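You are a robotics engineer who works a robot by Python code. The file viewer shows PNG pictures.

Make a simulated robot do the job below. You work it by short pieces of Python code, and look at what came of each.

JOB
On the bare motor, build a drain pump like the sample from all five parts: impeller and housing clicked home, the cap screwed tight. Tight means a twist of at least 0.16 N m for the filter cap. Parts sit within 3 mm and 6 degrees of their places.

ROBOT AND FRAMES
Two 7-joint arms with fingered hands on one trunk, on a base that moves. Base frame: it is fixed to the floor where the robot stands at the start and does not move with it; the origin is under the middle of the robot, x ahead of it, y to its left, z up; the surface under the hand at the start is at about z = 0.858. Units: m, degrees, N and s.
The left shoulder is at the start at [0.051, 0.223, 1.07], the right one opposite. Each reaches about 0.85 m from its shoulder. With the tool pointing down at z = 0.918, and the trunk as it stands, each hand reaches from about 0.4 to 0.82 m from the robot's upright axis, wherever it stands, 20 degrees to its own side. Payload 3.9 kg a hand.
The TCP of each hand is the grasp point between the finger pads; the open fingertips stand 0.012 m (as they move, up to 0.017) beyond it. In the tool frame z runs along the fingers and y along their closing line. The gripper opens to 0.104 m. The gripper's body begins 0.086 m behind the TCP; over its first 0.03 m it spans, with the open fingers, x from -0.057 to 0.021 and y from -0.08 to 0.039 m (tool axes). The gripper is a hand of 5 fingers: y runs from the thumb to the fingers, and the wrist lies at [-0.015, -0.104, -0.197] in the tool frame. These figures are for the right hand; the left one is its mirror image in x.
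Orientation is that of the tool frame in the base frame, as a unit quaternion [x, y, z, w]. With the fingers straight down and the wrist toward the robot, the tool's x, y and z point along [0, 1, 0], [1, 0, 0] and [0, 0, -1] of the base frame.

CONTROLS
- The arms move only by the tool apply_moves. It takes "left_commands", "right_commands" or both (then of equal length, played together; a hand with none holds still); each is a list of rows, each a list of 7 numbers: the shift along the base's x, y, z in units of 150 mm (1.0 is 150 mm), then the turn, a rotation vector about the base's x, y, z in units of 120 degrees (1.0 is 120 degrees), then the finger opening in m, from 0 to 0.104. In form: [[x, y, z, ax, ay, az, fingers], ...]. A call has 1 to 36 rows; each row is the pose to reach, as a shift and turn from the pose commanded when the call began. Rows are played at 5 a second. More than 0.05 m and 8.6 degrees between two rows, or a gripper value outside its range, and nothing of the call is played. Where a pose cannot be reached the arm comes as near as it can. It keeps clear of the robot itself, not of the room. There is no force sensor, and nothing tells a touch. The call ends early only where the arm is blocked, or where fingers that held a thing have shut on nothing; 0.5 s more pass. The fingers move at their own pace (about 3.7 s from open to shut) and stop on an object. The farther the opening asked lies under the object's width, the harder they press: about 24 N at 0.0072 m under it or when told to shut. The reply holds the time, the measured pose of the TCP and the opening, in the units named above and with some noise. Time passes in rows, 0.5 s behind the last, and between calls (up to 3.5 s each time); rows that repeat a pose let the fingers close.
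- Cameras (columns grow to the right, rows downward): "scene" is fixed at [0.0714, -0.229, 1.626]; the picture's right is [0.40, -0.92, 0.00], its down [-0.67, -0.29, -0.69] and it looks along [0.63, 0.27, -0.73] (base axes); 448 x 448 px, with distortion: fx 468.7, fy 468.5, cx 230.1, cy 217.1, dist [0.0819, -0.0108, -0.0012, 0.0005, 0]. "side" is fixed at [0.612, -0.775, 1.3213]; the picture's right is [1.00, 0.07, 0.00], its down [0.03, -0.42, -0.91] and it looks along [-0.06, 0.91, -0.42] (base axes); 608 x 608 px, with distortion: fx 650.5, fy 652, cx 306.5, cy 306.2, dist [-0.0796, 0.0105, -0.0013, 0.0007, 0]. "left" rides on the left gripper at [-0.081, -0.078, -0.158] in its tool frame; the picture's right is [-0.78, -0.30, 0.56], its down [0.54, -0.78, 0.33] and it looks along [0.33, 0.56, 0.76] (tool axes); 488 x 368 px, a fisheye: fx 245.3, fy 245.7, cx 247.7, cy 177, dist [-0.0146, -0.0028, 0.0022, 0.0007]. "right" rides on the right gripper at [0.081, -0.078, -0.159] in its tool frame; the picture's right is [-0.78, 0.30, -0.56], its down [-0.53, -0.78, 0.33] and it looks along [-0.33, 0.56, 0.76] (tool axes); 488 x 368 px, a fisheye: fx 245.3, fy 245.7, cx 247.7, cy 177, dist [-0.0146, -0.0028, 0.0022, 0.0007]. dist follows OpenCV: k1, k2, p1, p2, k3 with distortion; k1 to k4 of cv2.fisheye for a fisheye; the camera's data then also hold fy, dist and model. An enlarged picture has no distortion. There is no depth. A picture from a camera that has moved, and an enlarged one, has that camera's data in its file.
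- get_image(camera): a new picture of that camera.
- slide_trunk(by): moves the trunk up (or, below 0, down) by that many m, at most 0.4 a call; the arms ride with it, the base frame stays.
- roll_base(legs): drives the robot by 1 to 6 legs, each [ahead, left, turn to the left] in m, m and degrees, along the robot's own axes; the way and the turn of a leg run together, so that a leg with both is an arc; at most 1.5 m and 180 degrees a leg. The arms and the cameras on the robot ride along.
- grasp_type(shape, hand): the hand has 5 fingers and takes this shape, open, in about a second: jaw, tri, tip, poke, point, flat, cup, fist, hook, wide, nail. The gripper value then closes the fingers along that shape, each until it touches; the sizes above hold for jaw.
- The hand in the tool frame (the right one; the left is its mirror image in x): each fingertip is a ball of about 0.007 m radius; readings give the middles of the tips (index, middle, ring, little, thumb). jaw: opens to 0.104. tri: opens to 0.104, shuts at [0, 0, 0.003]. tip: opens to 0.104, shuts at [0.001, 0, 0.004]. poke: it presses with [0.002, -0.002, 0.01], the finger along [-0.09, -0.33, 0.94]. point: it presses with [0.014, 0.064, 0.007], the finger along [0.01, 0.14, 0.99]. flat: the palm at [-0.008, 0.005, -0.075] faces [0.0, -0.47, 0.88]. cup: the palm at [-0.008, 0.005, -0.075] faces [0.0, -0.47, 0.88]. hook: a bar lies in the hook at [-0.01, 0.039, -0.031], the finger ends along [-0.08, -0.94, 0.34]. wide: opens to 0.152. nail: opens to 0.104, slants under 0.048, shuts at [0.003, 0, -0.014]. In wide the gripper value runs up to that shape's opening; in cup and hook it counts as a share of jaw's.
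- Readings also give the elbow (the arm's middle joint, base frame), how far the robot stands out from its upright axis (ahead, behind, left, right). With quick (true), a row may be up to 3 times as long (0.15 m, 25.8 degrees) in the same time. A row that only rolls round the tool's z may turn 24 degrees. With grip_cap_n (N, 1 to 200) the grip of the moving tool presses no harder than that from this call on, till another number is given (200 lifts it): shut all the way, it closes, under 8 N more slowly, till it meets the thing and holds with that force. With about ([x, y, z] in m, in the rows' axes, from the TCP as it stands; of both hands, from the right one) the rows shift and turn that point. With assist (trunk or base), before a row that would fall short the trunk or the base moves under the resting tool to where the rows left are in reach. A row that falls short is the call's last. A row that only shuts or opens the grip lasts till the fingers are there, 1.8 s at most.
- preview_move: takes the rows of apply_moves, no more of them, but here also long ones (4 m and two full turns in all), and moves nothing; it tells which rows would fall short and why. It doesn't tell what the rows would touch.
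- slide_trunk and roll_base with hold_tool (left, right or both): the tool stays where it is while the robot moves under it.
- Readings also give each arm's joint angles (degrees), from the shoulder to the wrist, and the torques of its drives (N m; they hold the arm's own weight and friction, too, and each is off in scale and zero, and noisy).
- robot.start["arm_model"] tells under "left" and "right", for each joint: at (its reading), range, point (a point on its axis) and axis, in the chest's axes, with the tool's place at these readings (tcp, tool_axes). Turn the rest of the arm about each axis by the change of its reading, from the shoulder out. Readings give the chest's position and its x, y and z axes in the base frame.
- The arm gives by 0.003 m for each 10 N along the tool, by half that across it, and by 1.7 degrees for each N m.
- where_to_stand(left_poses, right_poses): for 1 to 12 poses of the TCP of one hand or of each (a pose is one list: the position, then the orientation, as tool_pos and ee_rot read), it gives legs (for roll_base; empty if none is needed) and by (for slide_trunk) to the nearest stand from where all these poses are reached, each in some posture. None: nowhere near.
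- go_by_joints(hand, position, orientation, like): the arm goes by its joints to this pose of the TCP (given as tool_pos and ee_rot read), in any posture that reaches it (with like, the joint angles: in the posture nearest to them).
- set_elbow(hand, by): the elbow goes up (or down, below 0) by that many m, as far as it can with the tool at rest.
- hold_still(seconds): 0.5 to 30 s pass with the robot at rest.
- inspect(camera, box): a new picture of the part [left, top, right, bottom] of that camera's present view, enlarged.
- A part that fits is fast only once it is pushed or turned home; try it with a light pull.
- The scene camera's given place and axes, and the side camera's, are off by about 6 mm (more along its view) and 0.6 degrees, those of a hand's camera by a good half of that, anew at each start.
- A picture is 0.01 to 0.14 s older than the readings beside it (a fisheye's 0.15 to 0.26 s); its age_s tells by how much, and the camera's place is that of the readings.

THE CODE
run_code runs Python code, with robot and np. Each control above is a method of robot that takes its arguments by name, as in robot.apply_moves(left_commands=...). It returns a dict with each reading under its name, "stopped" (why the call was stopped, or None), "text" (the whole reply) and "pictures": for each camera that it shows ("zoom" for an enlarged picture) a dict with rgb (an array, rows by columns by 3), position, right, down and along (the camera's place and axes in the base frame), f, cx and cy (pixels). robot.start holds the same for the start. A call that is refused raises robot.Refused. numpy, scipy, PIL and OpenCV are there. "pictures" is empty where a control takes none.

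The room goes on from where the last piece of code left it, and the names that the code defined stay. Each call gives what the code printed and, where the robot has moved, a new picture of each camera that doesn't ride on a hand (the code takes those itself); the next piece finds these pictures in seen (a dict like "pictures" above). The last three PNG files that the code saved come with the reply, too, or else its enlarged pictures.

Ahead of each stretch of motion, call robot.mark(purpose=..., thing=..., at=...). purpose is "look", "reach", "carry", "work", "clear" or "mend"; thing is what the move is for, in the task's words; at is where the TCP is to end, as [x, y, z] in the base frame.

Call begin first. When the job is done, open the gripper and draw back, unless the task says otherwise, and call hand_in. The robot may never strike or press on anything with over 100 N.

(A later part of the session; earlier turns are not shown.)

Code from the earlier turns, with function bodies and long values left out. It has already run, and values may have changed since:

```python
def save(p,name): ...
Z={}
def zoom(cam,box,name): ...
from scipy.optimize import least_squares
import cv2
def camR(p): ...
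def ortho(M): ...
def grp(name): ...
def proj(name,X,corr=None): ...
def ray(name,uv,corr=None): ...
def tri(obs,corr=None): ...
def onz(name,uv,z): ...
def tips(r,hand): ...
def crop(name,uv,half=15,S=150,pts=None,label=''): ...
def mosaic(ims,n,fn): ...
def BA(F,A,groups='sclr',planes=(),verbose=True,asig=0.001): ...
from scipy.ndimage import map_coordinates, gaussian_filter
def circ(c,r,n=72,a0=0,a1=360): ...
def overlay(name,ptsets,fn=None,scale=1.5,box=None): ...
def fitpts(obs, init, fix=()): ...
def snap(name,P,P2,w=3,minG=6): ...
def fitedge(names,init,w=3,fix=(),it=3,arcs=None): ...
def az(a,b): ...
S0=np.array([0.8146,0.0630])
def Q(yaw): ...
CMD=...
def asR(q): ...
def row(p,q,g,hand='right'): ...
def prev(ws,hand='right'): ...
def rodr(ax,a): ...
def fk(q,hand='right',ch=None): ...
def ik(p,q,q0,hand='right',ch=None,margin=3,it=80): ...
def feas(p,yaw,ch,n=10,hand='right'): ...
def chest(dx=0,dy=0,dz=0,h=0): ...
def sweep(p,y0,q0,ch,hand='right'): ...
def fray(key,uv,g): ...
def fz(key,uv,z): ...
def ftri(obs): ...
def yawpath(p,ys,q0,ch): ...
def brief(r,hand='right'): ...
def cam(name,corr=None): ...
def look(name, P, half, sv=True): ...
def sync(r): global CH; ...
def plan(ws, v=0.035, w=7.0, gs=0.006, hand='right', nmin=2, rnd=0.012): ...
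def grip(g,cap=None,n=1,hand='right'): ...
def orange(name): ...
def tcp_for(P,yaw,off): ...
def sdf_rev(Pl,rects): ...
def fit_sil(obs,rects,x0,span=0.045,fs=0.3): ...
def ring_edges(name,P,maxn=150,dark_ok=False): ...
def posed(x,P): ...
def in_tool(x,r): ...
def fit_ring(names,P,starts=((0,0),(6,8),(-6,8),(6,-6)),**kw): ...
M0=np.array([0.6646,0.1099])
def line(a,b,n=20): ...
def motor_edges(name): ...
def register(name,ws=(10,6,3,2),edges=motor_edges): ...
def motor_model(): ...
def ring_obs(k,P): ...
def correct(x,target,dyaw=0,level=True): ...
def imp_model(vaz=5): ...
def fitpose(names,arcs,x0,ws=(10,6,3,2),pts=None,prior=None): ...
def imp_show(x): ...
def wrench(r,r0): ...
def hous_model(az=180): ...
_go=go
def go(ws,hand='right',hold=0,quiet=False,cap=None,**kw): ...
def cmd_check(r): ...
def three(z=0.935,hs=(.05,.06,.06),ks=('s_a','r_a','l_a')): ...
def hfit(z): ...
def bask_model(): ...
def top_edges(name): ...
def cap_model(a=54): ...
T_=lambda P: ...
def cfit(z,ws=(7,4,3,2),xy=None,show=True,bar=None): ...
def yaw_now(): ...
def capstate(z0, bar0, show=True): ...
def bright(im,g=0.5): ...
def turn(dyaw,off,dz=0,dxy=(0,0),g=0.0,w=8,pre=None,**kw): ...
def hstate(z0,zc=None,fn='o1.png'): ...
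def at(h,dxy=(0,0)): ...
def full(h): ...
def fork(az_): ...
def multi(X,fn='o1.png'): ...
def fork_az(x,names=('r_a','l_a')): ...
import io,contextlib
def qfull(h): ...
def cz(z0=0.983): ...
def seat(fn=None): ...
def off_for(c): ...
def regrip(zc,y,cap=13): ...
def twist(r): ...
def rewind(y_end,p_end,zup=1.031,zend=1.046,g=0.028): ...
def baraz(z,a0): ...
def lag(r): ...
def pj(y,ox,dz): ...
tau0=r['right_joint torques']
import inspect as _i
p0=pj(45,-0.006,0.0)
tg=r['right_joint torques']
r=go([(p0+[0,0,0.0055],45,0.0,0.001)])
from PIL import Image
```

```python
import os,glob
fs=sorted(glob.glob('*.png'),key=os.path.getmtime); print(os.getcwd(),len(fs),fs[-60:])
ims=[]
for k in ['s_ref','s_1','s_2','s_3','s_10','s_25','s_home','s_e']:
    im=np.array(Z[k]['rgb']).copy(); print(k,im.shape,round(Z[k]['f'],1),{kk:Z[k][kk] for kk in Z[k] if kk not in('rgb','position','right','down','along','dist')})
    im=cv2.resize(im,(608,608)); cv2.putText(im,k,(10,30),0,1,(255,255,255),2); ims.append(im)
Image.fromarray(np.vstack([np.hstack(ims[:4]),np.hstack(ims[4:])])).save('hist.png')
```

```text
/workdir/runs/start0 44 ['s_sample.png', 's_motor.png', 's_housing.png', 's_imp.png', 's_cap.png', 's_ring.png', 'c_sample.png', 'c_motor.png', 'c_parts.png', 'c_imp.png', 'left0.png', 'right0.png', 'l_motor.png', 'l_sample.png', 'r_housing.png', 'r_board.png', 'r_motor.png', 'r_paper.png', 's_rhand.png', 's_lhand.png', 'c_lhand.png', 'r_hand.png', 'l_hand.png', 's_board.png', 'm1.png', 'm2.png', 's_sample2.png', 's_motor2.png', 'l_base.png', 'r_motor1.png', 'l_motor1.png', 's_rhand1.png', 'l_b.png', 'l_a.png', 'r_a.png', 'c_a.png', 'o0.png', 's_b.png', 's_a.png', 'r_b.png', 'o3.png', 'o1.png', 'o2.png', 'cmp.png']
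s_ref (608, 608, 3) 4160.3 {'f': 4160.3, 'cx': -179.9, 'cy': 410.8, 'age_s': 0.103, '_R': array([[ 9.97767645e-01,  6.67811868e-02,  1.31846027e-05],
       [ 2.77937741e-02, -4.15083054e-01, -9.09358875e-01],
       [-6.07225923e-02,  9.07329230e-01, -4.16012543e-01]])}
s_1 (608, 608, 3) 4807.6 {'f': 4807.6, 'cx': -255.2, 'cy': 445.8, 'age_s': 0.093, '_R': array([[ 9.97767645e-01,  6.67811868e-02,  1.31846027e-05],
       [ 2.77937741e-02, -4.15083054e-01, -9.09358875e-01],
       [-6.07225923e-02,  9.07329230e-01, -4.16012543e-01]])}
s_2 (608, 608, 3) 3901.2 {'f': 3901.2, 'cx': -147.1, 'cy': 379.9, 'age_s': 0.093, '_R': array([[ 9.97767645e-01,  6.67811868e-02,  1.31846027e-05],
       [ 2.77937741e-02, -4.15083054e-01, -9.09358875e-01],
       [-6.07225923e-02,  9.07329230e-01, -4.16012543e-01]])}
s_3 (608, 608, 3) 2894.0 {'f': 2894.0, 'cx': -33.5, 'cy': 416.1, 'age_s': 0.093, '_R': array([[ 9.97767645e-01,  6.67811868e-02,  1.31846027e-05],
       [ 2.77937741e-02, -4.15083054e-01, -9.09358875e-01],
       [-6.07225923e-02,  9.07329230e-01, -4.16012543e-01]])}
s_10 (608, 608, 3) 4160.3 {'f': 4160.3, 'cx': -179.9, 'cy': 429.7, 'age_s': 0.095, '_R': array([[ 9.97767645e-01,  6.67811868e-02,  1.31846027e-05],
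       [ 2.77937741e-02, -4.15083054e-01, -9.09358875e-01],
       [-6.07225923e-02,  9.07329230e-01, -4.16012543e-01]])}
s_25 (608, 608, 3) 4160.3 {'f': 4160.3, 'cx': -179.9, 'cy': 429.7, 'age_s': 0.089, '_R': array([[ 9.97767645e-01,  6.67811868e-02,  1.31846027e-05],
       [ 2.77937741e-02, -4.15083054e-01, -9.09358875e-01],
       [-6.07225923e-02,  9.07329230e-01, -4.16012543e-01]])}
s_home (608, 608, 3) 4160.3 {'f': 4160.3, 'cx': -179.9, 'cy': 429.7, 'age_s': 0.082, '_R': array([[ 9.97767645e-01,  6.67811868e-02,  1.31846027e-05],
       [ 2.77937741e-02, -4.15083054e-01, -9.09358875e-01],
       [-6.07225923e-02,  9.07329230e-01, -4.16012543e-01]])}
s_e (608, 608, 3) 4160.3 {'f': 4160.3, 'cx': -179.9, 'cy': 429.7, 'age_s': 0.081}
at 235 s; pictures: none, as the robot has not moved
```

View /workdir/runs/start0/hist.png

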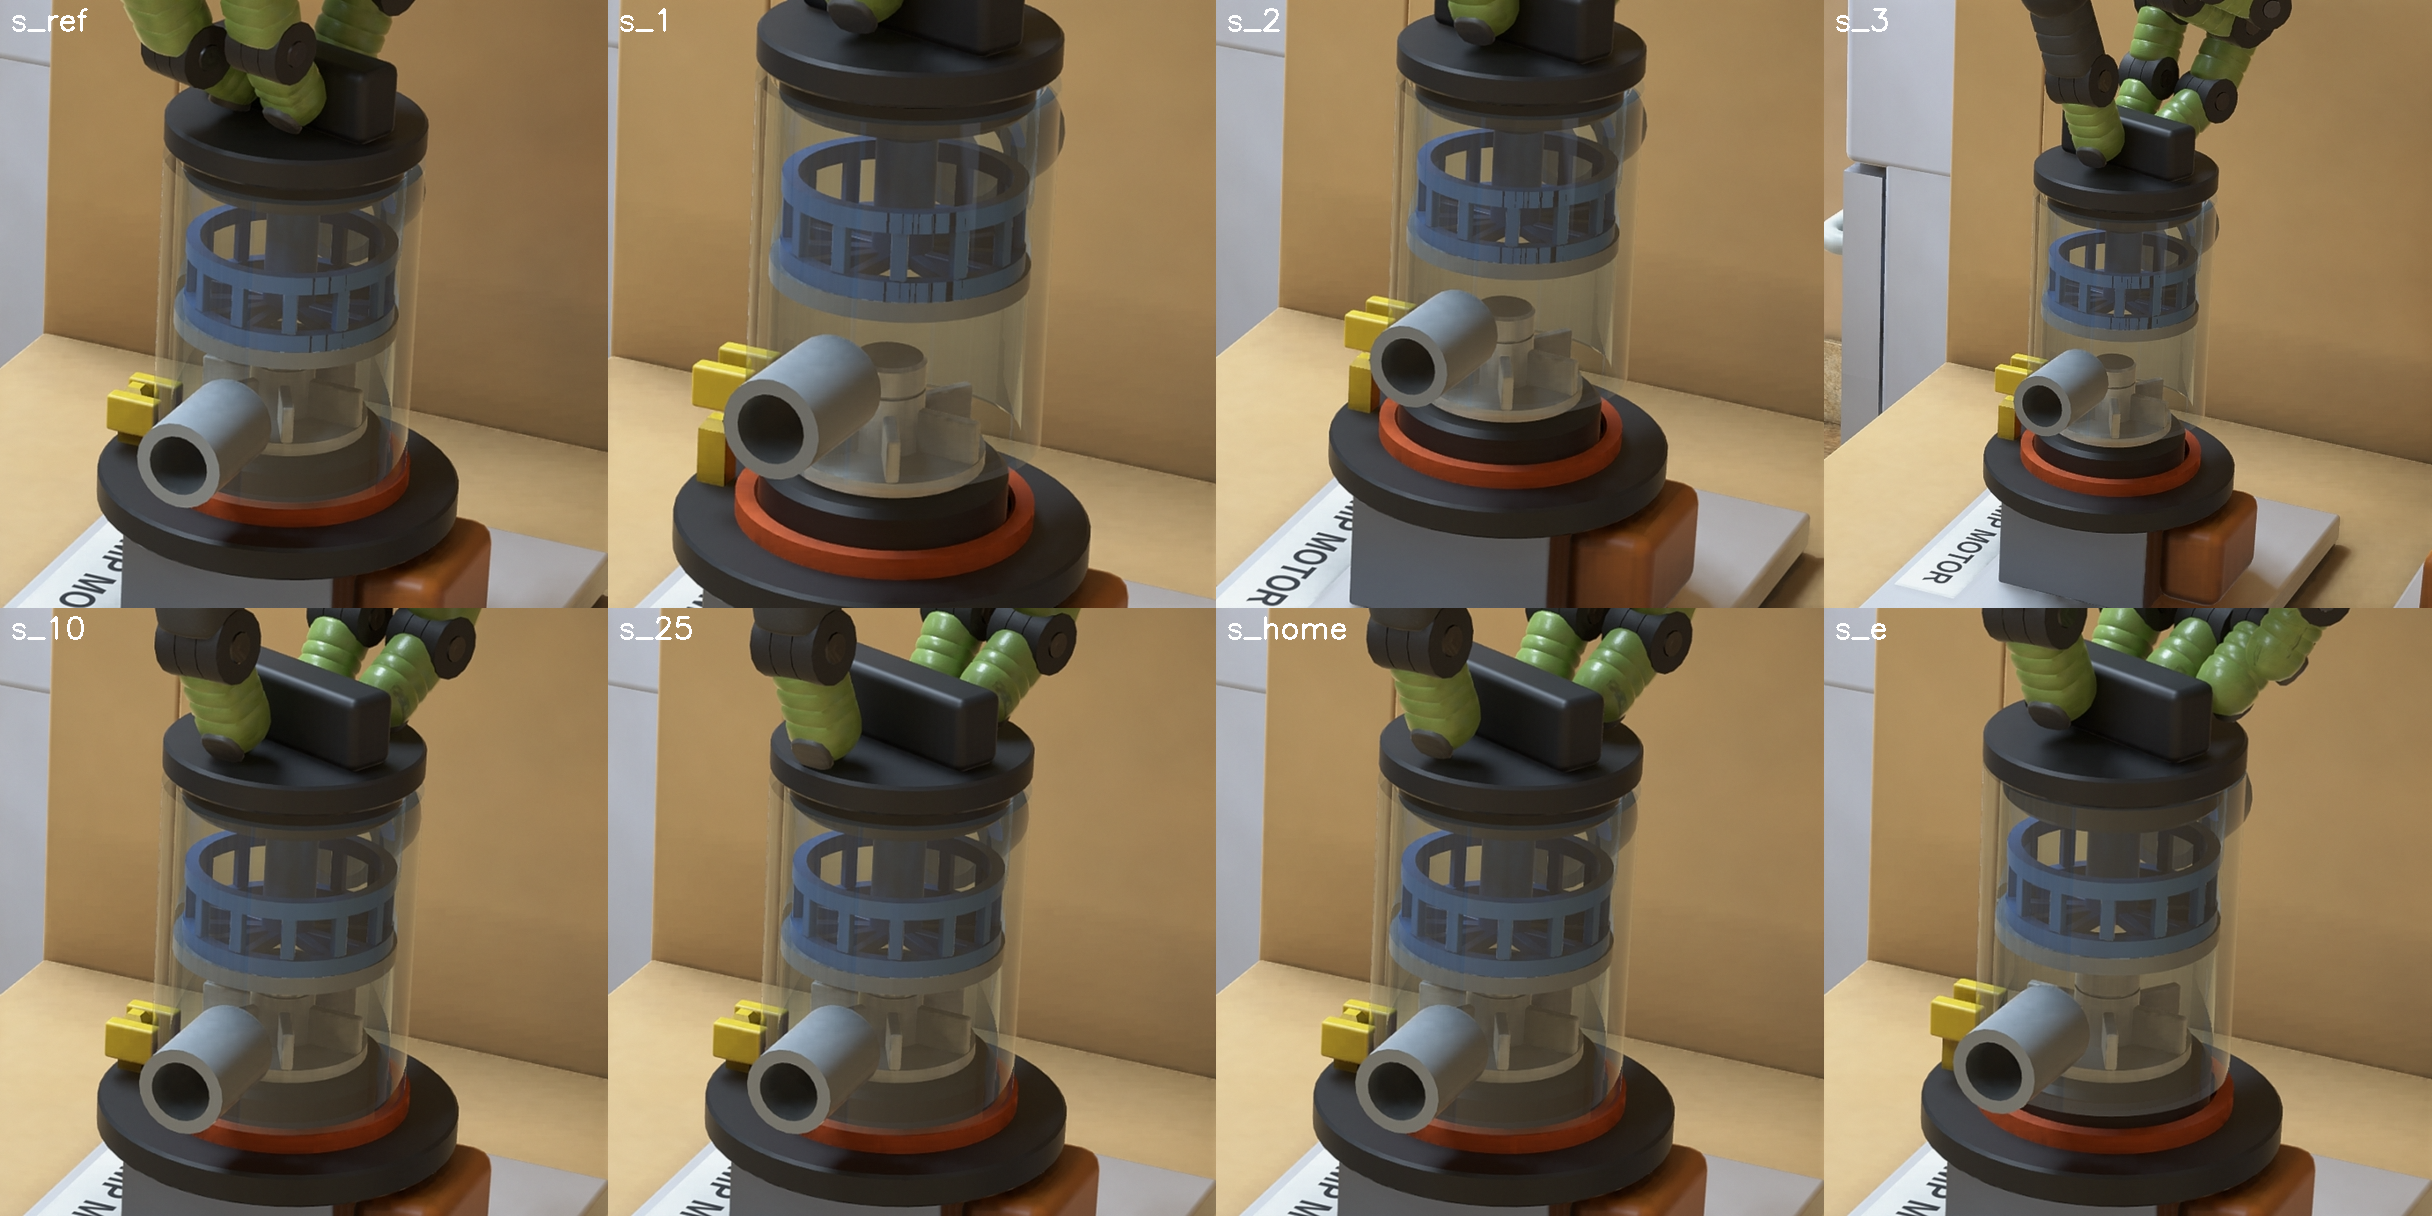

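```python
for k in ['xi','pI','pS','xh','xs','HC','XH','XK','pH','offH','xr','X','pX','pP','zoff','faz']:
    print(k,np.round(globals()[k],4) if not callable(globals()[k]) else 'fn')
ims=[]
for k in ['s_motor2','s_imp','s_a','s_b','s_c','s_d','l_motor1','r_motor1']:
    im=np.array(Z[k]['rgb']).copy(); im=cv2.resize(im,(608,608)); cv2.putText(im,k,(10,30),0,1,(255,255,255),2); ims.append(im)
Image.fromarray(np.vstack([np.hstack(ims[:4]),np.hstack(ims[4:])])).save('hist.png')
```

```text
xi [0.6643 0.1102 0.9232 1.719  0.835 ]
pI [ 0.5309 -0.2919]
pS [0.6663 0.1132 1.0127]
xh [ 0.665   0.1106  0.9146  0.0339 -0.052 ]
xs [ 8.151e-01  6.440e-02  9.134e-01 -5.000e-04  2.160e-02]
HC [0.6649 0.1096]
XH [0.6649 0.1103 0.9146 0.     0.    ]
XK [0.6649 0.1105 0.9521 0.     0.    ]
pH [ 0.6573 -0.2563]
offH [ 0.001  -0.0021  0.0659]
xr [0.6653 0.1096 0.9341 0.2813 0.3376]
X [0.6646 0.1099 0.9503 0.     0.    ]
pX [0.6673 0.1115]
pP [0.6645 0.109  1.0147]
zoff 0.0302
faz 154.6696
at 235 s; pictures: none, as the robot has not moved
```

View /workdir/runs/start0/hist.png

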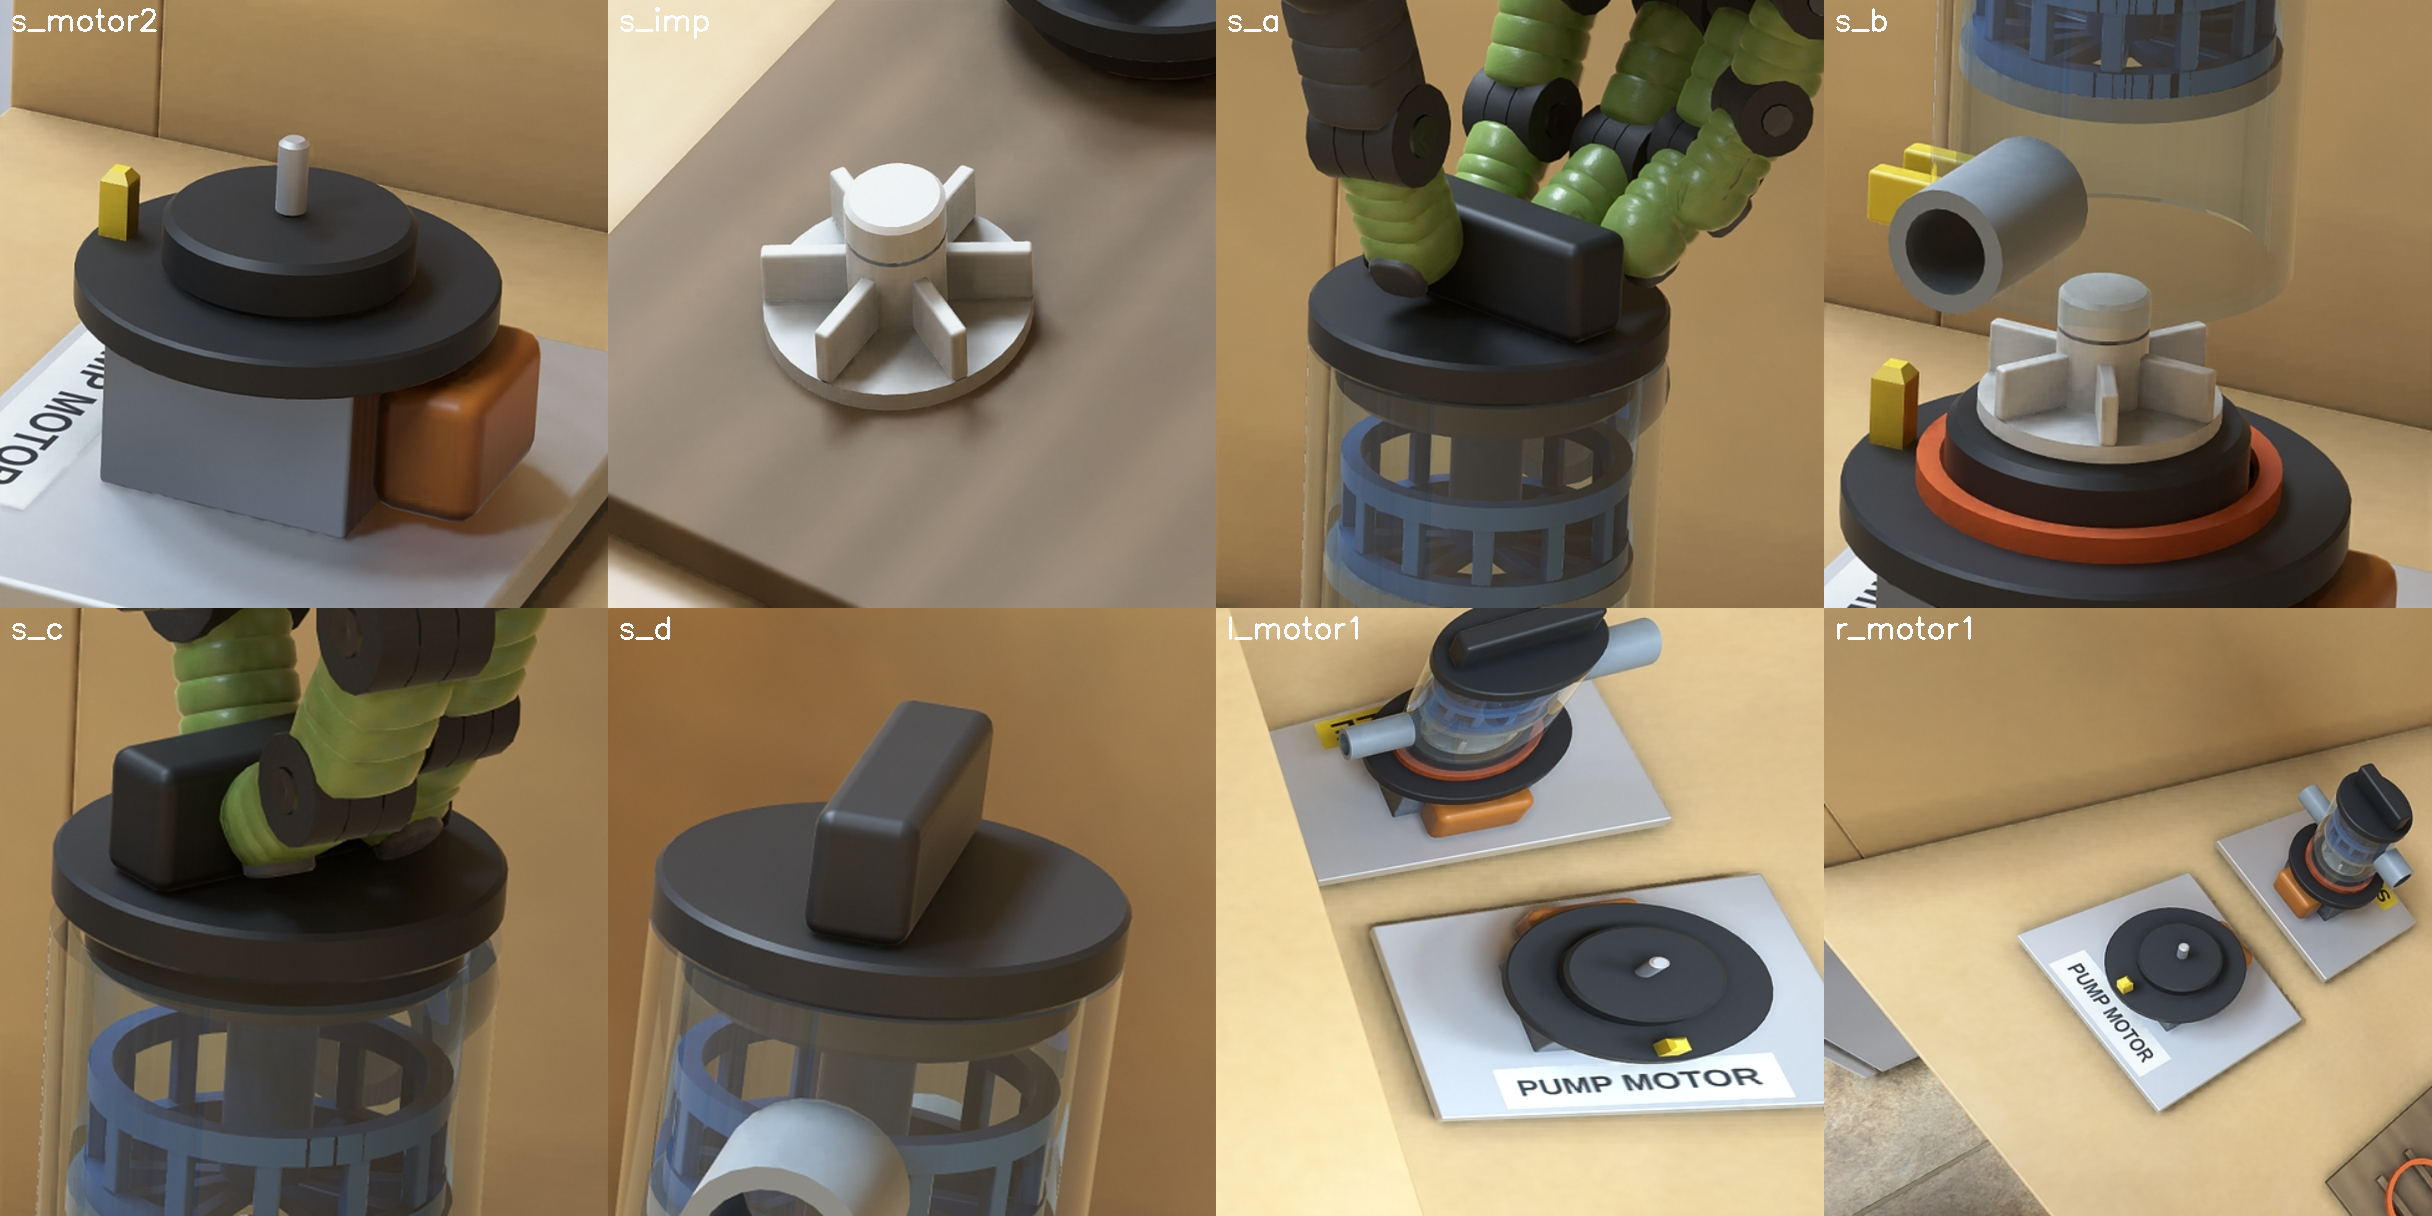

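```python
CO=0.0659
def hp2(h,show=True):
    b=io.StringIO()
    with contextlib.redirect_stdout(b):
        three(0.96,(.075,.1,.11))
    A_={'s_a':[(CO+.010,.0293,-80,80),(CO+.0152,.0291,100,260),(.0338,.0256,-80,80),(0,.0293,-30,60)],'r_a':[(CO+.010,.0293,-80,80),(CO+.0152,.0291,100,260),(0,.0293,-60,60)],'l_a':[(CO+.010,.0293,-80,80),(0,.0293,-60,60)]}
    x=fitpose(('s_a','r_a','l_a'),A_,[*M0,0.9136+h,0,0],ws=(6,4,3,2),prior=0.5)
    if show:
        ims=[cv2.resize(overlay(k,[posed(x,hous_model()),posed(x,circ([0,0,CO+.0152],.0291)),posed(x,fork(156))[:32]],None,1.5),(760,760)) for k in('s_a','r_a','l_a')]
        Image.fromarray(np.hstack(ims)).save('o1.png')
    return x
x=hp2(0.0043); fork_az(x)
```

```text
pose [0.663  0.109  0.9191 0.9329 0.0506] off mm [-1.6 -0.9] res px 0.45 209
  fork r_a 151.75 0.74
  fork l_a 153.25 0.73
at 235 s; pictures: none, as the robot has not moved
```

View /workdir/runs/start0/o1.png

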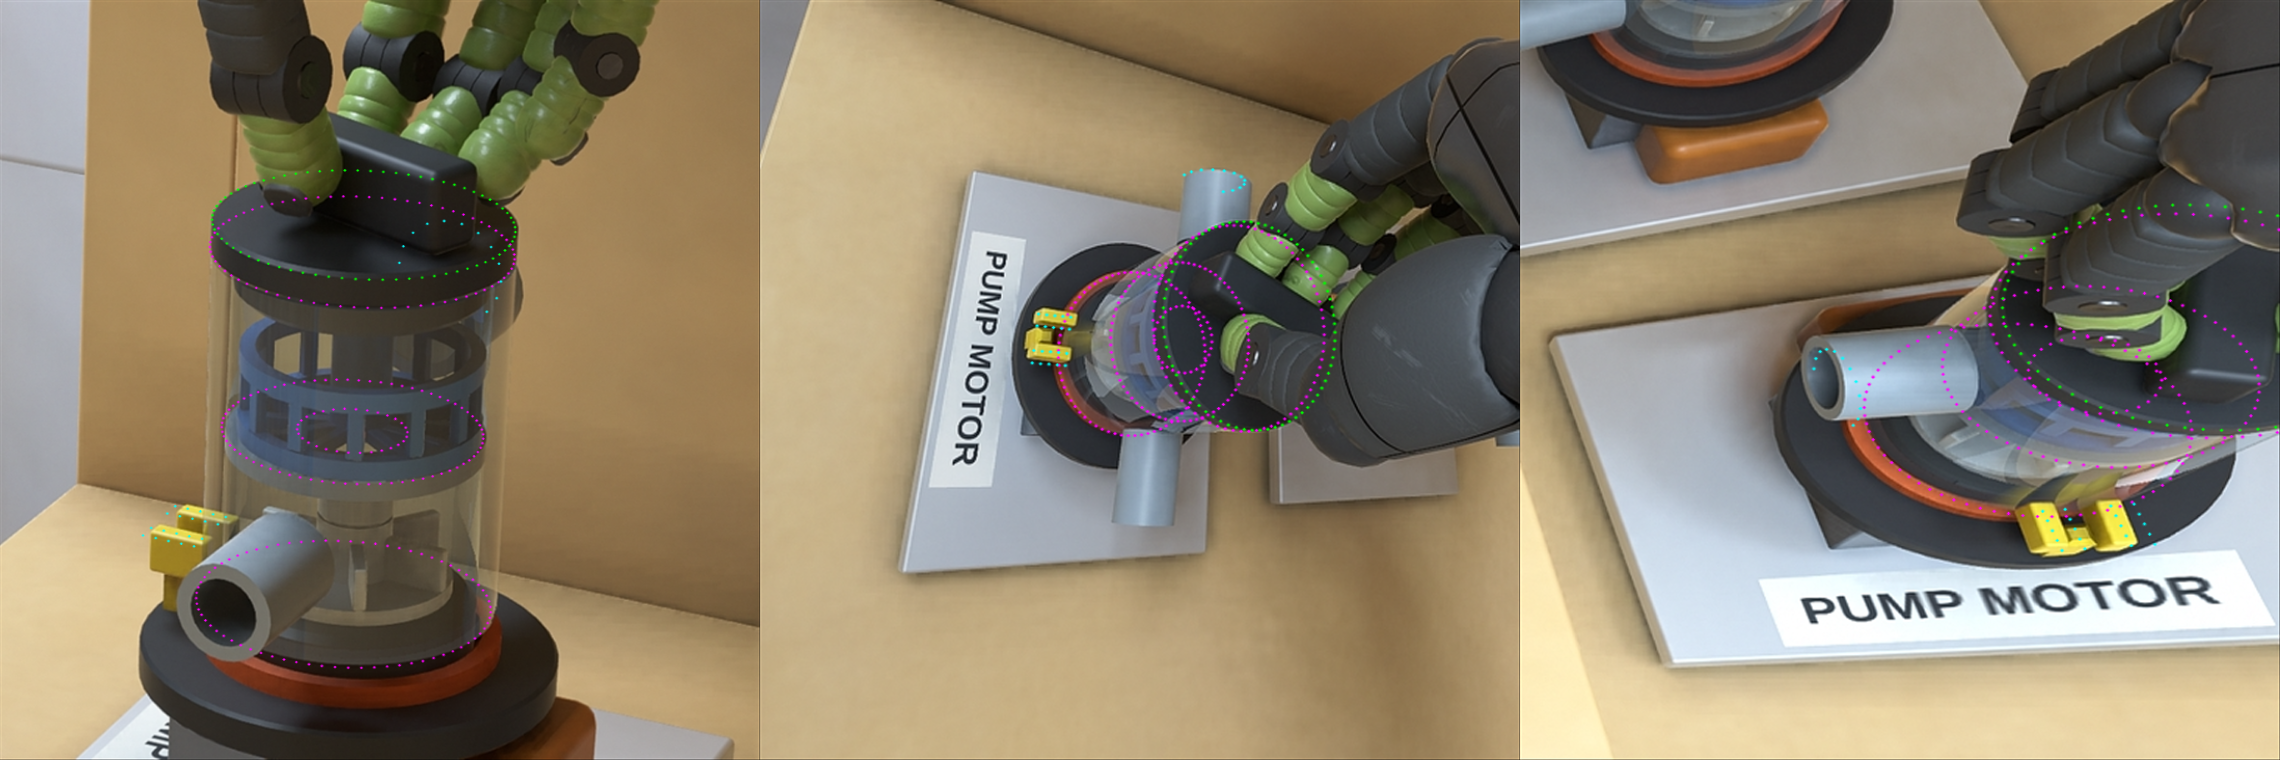

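```python
def unwrap(k,C,rr,z0,z1,a0,a1):
    c=cam(k)[0]; a=np.degrees(np.arctan2(c[1]-C[1],c[0]-C[0])); zs=np.arange(z1,z0,-0.00005); out=[]
    im=np.array(Z[k]['rgb'],float)
    for z in zs:
        uv=proj(k,circ([*C,z],rr,120,a+a0,a+a1)); out.append(np.stack([map_coordinates(im[...,j],[uv[:,1],uv[:,0]],order=1) for j in range(3)],1))
    return zs,np.array(out)
def flange(k,C):
    x=np.array([*C,0.909,0,0]); 
    for w in(8,5,3,2):
        c=cam(k)[0]; a=np.degrees(np.arctan2(c[1]-x[1],c[0]-x[0])); L=[]
        for z,rr,a0,a1 in [(0.0,.0302,-20,70),(-0.0005,.0425,85,130),(-0.0005,.0425,-100,-85)]:
            for A_,B_ in zip(circ([0,0,z],rr,30,a+a0,a+a1),circ([0,0,z],rr,30,a+a0+.1,a+a1+.1)):
                o=snap(k,posed(x,A_[None]),posed(x,B_[None]),w,4)
                if o: L.append(np.r_[A_,B_,o[0]])
        L=np.array(L)
        def res(v):
            y=np.r_[v,0.909,0,0]; a=proj(k,posed(y,L[:,:3])); t=proj(k,posed(y,L[:,3:6]))-a; t/=np.linalg.norm(t,axis=1)[:,None]; d=L[:,6:]-a
            return -d[:,0]*t[:,1]+d[:,1]*t[:,0]
        x[:2]=least_squares(res,x[:2],x_scale=.001,loss='cauchy',f_scale=w/4).x
    return x[:2]
cols=[]
CC={k:flange(k,C) for k,C in(('s_smp',S0),('s_home',M0),('s_ref',M0),('s_own',M0))}; print(CC)
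for rr in(.0297,.0256,.020):
    for k in CC:
        zs,U=unwrap(k,CC[k],rr,0.905,0.955,-10,50); U=np.clip(U*1.5,0,255).astype(np.uint8).copy(); cv2.putText(U,k,(2,20),0,.6,(255,255,255),1)
        for z in np.arange(0.905,0.955,0.001): U[int((0.955-z)/0.00005)-1,:(16 if round(z*1000)%5==0 else 6)]=255
        cols.append(U)
    cols.append(np.zeros((len(zs),20,3),np.uint8))
Image.fromarray(np.hstack(cols)).save('o3.png')
```

```text
{'s_smp': array([0.81589593, 0.06477962]), 's_home': array([0.66525672, 0.11163082]), 's_ref': array([0.66524299, 0.11143253]), 's_own': array([0.66526874, 0.11168567])}
at 235 s; pictures: o3.png
```

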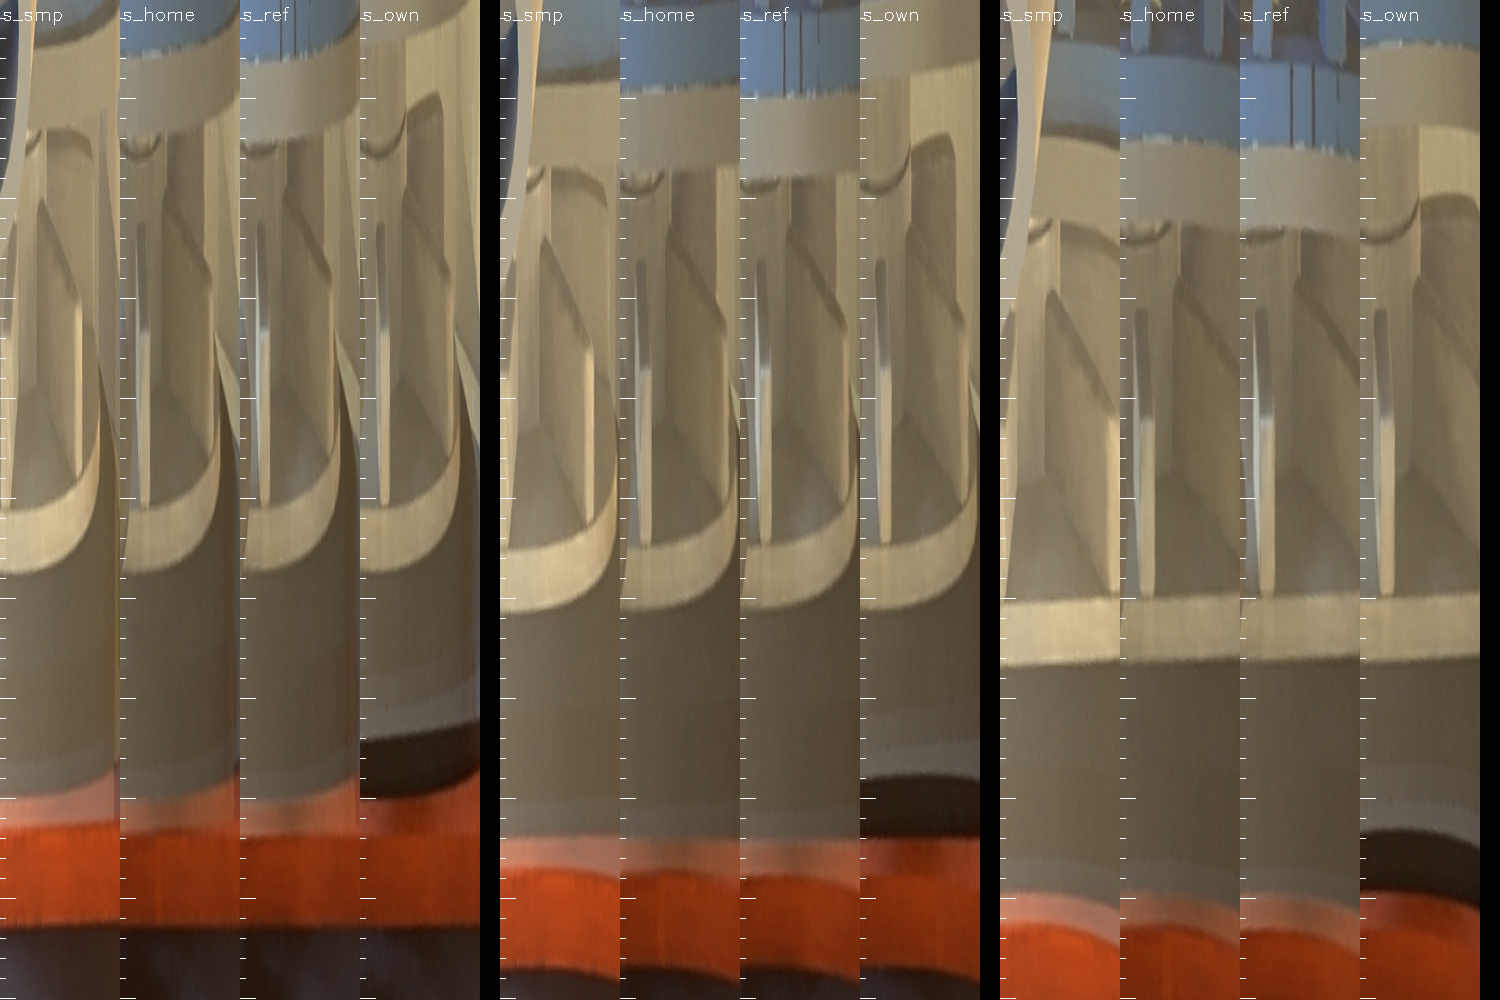

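View /workdir/runs/start0/o3.png

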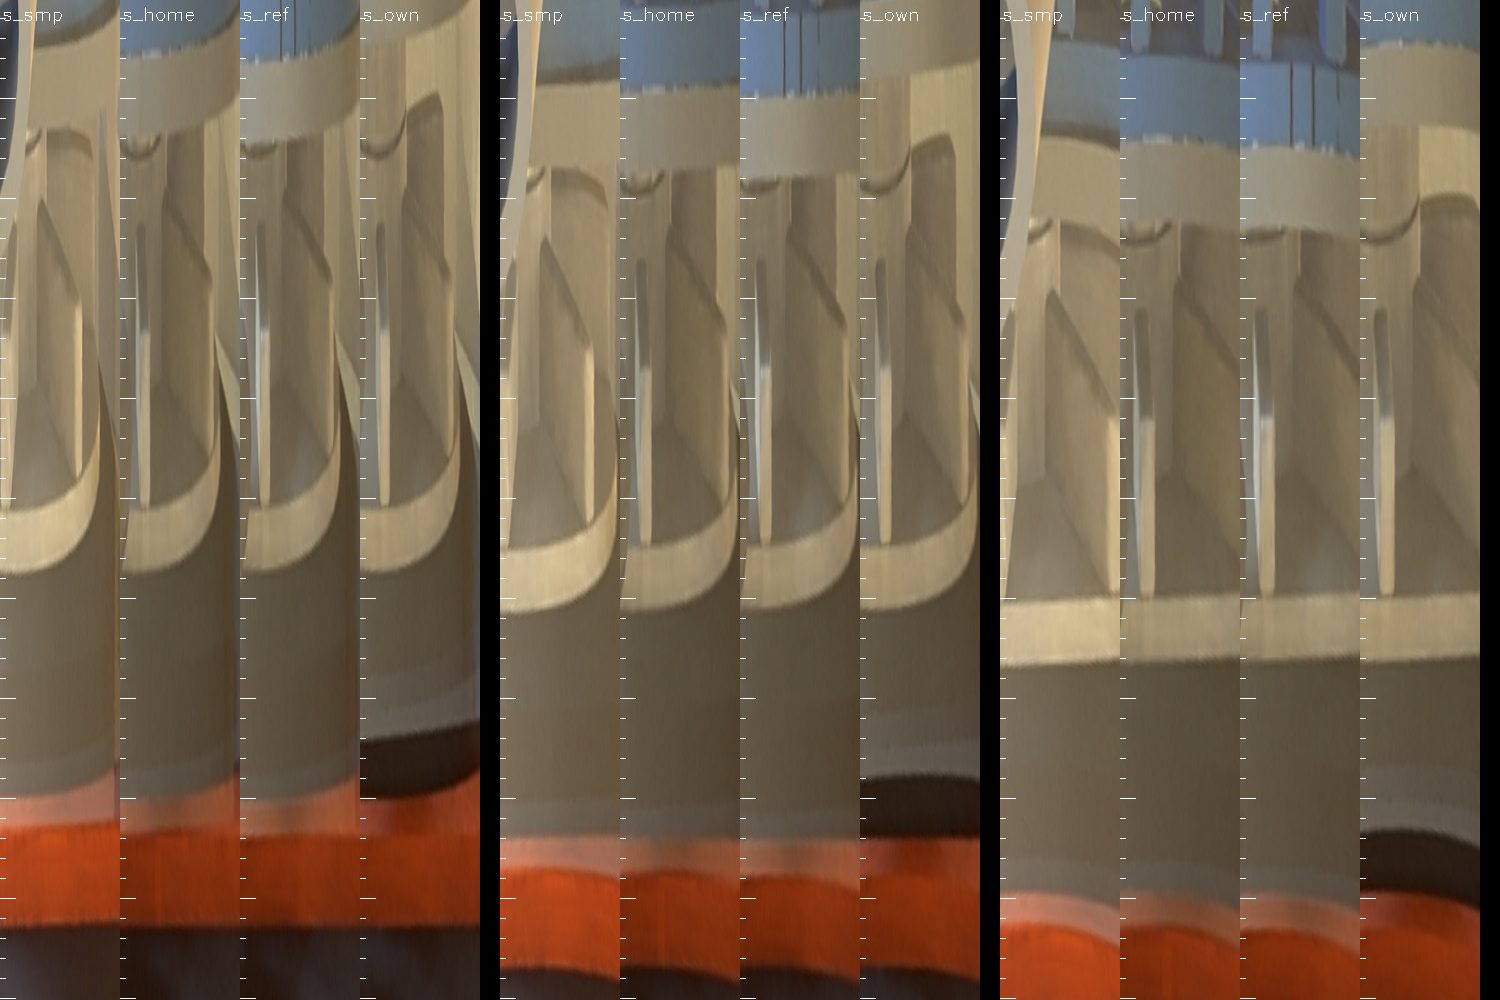

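```python
pT,qT=correct(x,[*M0,0.9136+0.037],3.0)
pM,qM=correct(x,[*M0,0.9136+0.012],2.5)
print(pT,pM,CMD['right'][0])
robot.mark(purpose="mend",thing="housing",at=[float(v) for v in pT])
r=go([(pM,qM,0.0,0.003),(pT,qT,0.0,0.007)])
print('F',wrench(r,tau0))
x=hp2(0.037); fork_az(x)
```

```text
[0.66317481 0.11428192 1.04892996] [0.6632131  0.11429419 1.02392996] [0.66186447 0.11184975 1.01750913]
t 237.0 stop None pos [0.6619, 0.1154, 1.049] yaw/tilt [48.06 -0.18 -0.81] w 0.0088 
  q [111.9, 38.8, -119.6, 98.6, -81.0, 36.3, -171.8] tau [13.72, -0.53, 8.75, -2.08, 0.09, -0.94, 0.18] 
  tips [[0.0058, 0.0104, 0.004], [-0.0111, 0.0103, 0.0041], [-0.0282, 0.0103, 0.0005], [-0.0427, 0.0083, -0.0116], [-0.0001, -0.0123, 0.0029]] chest [0.1239, 0.2263, 1.2449]
  err mm [-1.3  1.1  0.1] rows 8
F [ 1.1  1.7 -0.7]
pose [ 0.6661  0.1109  0.9523  0.0691 -0.1709] off mm [1.5 1. ] res px 0.6 219
  fork r_a 157.5 0.73
  fork l_a 157.5 0.67
at 237 s; pictures: scene, side
```

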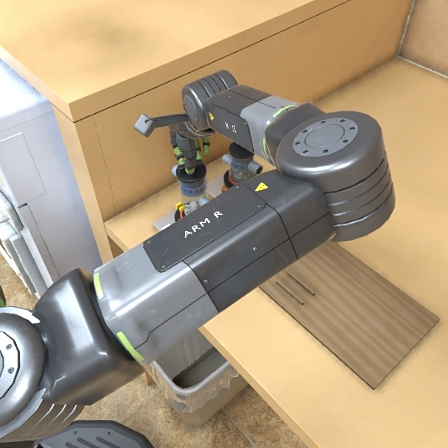

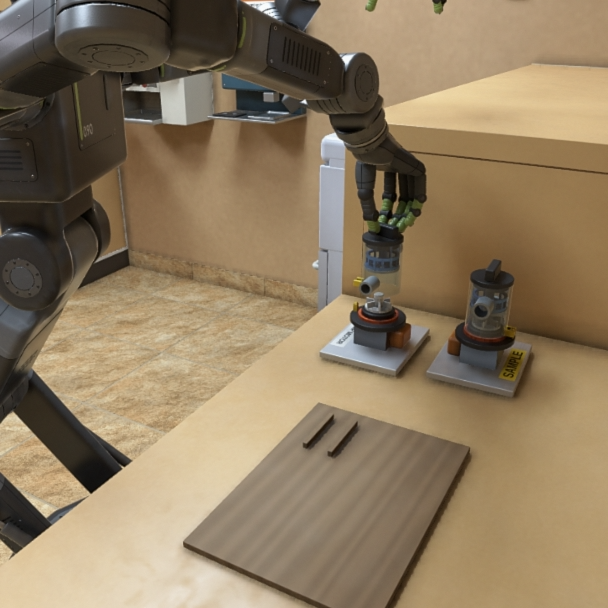

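```python
def hp2(h,show=True,x0=None,prior=1.5):
    b=io.StringIO()
    with contextlib.redirect_stdout(b):
        three(0.955+h/2,(.07+h/2,.1,.11))
    A_={'s_a':[(CO+.010,.0293,-85,85),(CO+.0152,.0291,95,265),(.0338,.0256,-85,85),(0,.0293,-10,70)],'r_a':[(CO+.010,.0293,-80,80),(CO+.0152,.0291,100,260)],'l_a':[(CO+.010,.0293,-80,80),(0,.0293,-60,60)]}
    x=fitpose(('s_a','r_a','l_a'),A_,x0 if x0 is not None else [*M0,0.9136+h,0,0],ws=(6,4,3,2),prior=prior)
    if show:
        ims=[cv2.resize(overlay(k,[posed(x,np.vstack([circ([0,0,0],.0293),circ([0,0,.0338],.0256)])),posed(x,circ([0,0,CO+.0152],.0291)),posed(x,fork(156))[:32]],None,1.5),(760,760)) for k in('s_a','r_a','l_a')]
        Image.fromarray(np.hstack(ims)).save('o1.png')
    return x
x=hp2(0.037,x0=x); fork_az(x)
x=hp2(0.037,x0=x); fork_az(x)
```

```text
pose [ 0.6666  0.1115  0.9523  0.4672 -0.4885] off mm [2.  1.6] res px 0.51 216
  fork r_a 158.5 0.73
  fork l_a 158.75 0.71
pose [ 0.6666  0.1116  0.9523  0.5337 -0.4924] off mm [2.  1.7] res px 0.49 212
  fork r_a 158.5 0.75
  fork l_a 159.0 0.66
at 237 s; pictures: none, as the robot has not moved
```

View /workdir/runs/start0/o1.png

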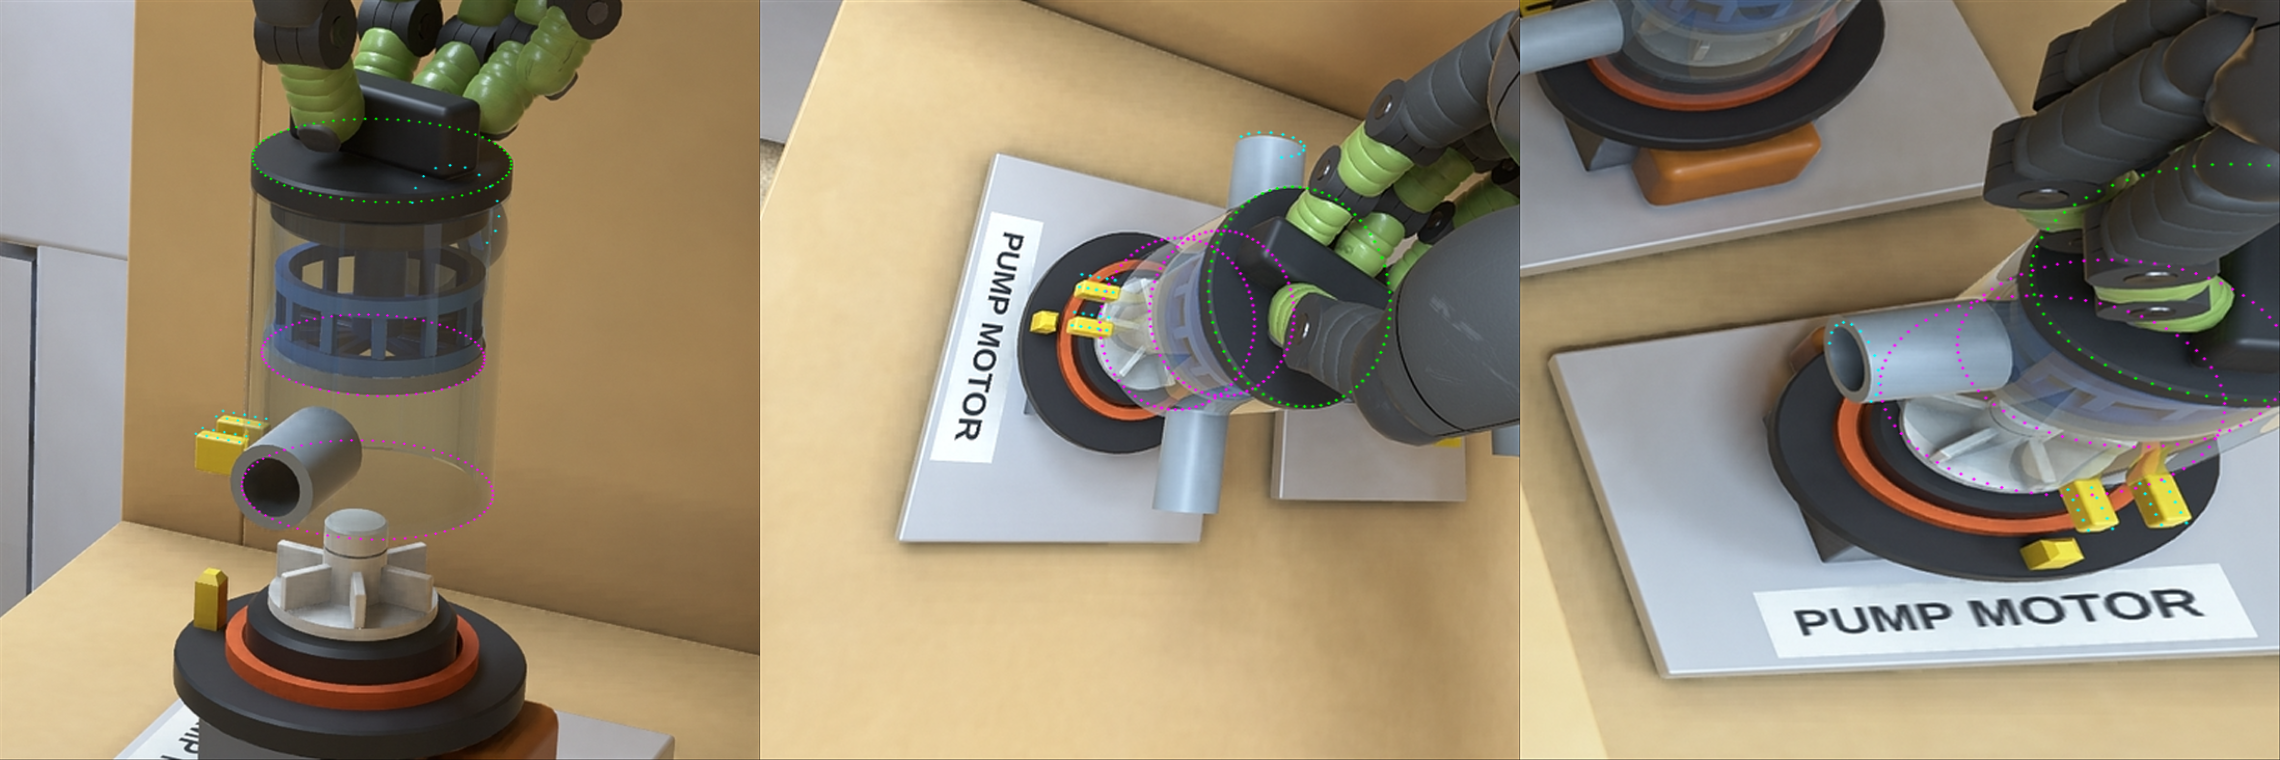

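```python
HT=np.array([0.6649,0.1103])
xm=x.copy(); xm[3:]*=0.7; xm[:2]-=[.0002,.0002]
pT,qT=correct(xm,[*HT,0.9136+0.016],-2.2)
robot.mark(purpose="carry",thing="housing",at=[float(v) for v in pT-[0,0,0.015]])
r=go([(pT,qT,0.0,0.006)])
print('F',wrench(r,tau0)); tauD=r['right_joint torques']
x=hp2(0.016,x0=[*HT,0.9296,0,0],prior=1.0); fork_az(x)
x=hp2(0.016,x0=x,prior=1.0); fork_az(x)
```

```text
t 238.6 stop None pos [0.6607, 0.1158, 1.026] yaw/tilt [ 4.58e+01 -1.00e-02 -1.49e+00] w 0.0094 
  q [110.8, 37.7, -122.1, 99.5, -86.9, 33.8, -164.8] tau [14.1, 0.25, 8.9, -2.19, 0.05, -0.79, 0.13] 
  tips [[0.0058, 0.0104, 0.004], [-0.0111, 0.0103, 0.0041], [-0.0282, 0.0103, 0.0005], [-0.0427, 0.0083, -0.0116], [-0.0005, -0.0131, 0.0012]] chest [0.1239, 0.2265, 1.2449]
  err mm [-1.7  1.9 -0.3] rows 5
F [0.4 0.3 0.6]
pose [0.6642 0.1123 0.9288 0.8996 0.1078] off mm [-0.4  2.4] res px 0.53 210
  fork r_a 158.0 0.75
  fork l_a 159.0 0.73
pose [0.6642 0.1123 0.9288 0.8708 0.0757] off mm [-0.4  2.4] res px 0.52 211
  fork r_a 158.0 0.75
  fork l_a 159.0 0.74
at 239 s; pictures: scene, side
```

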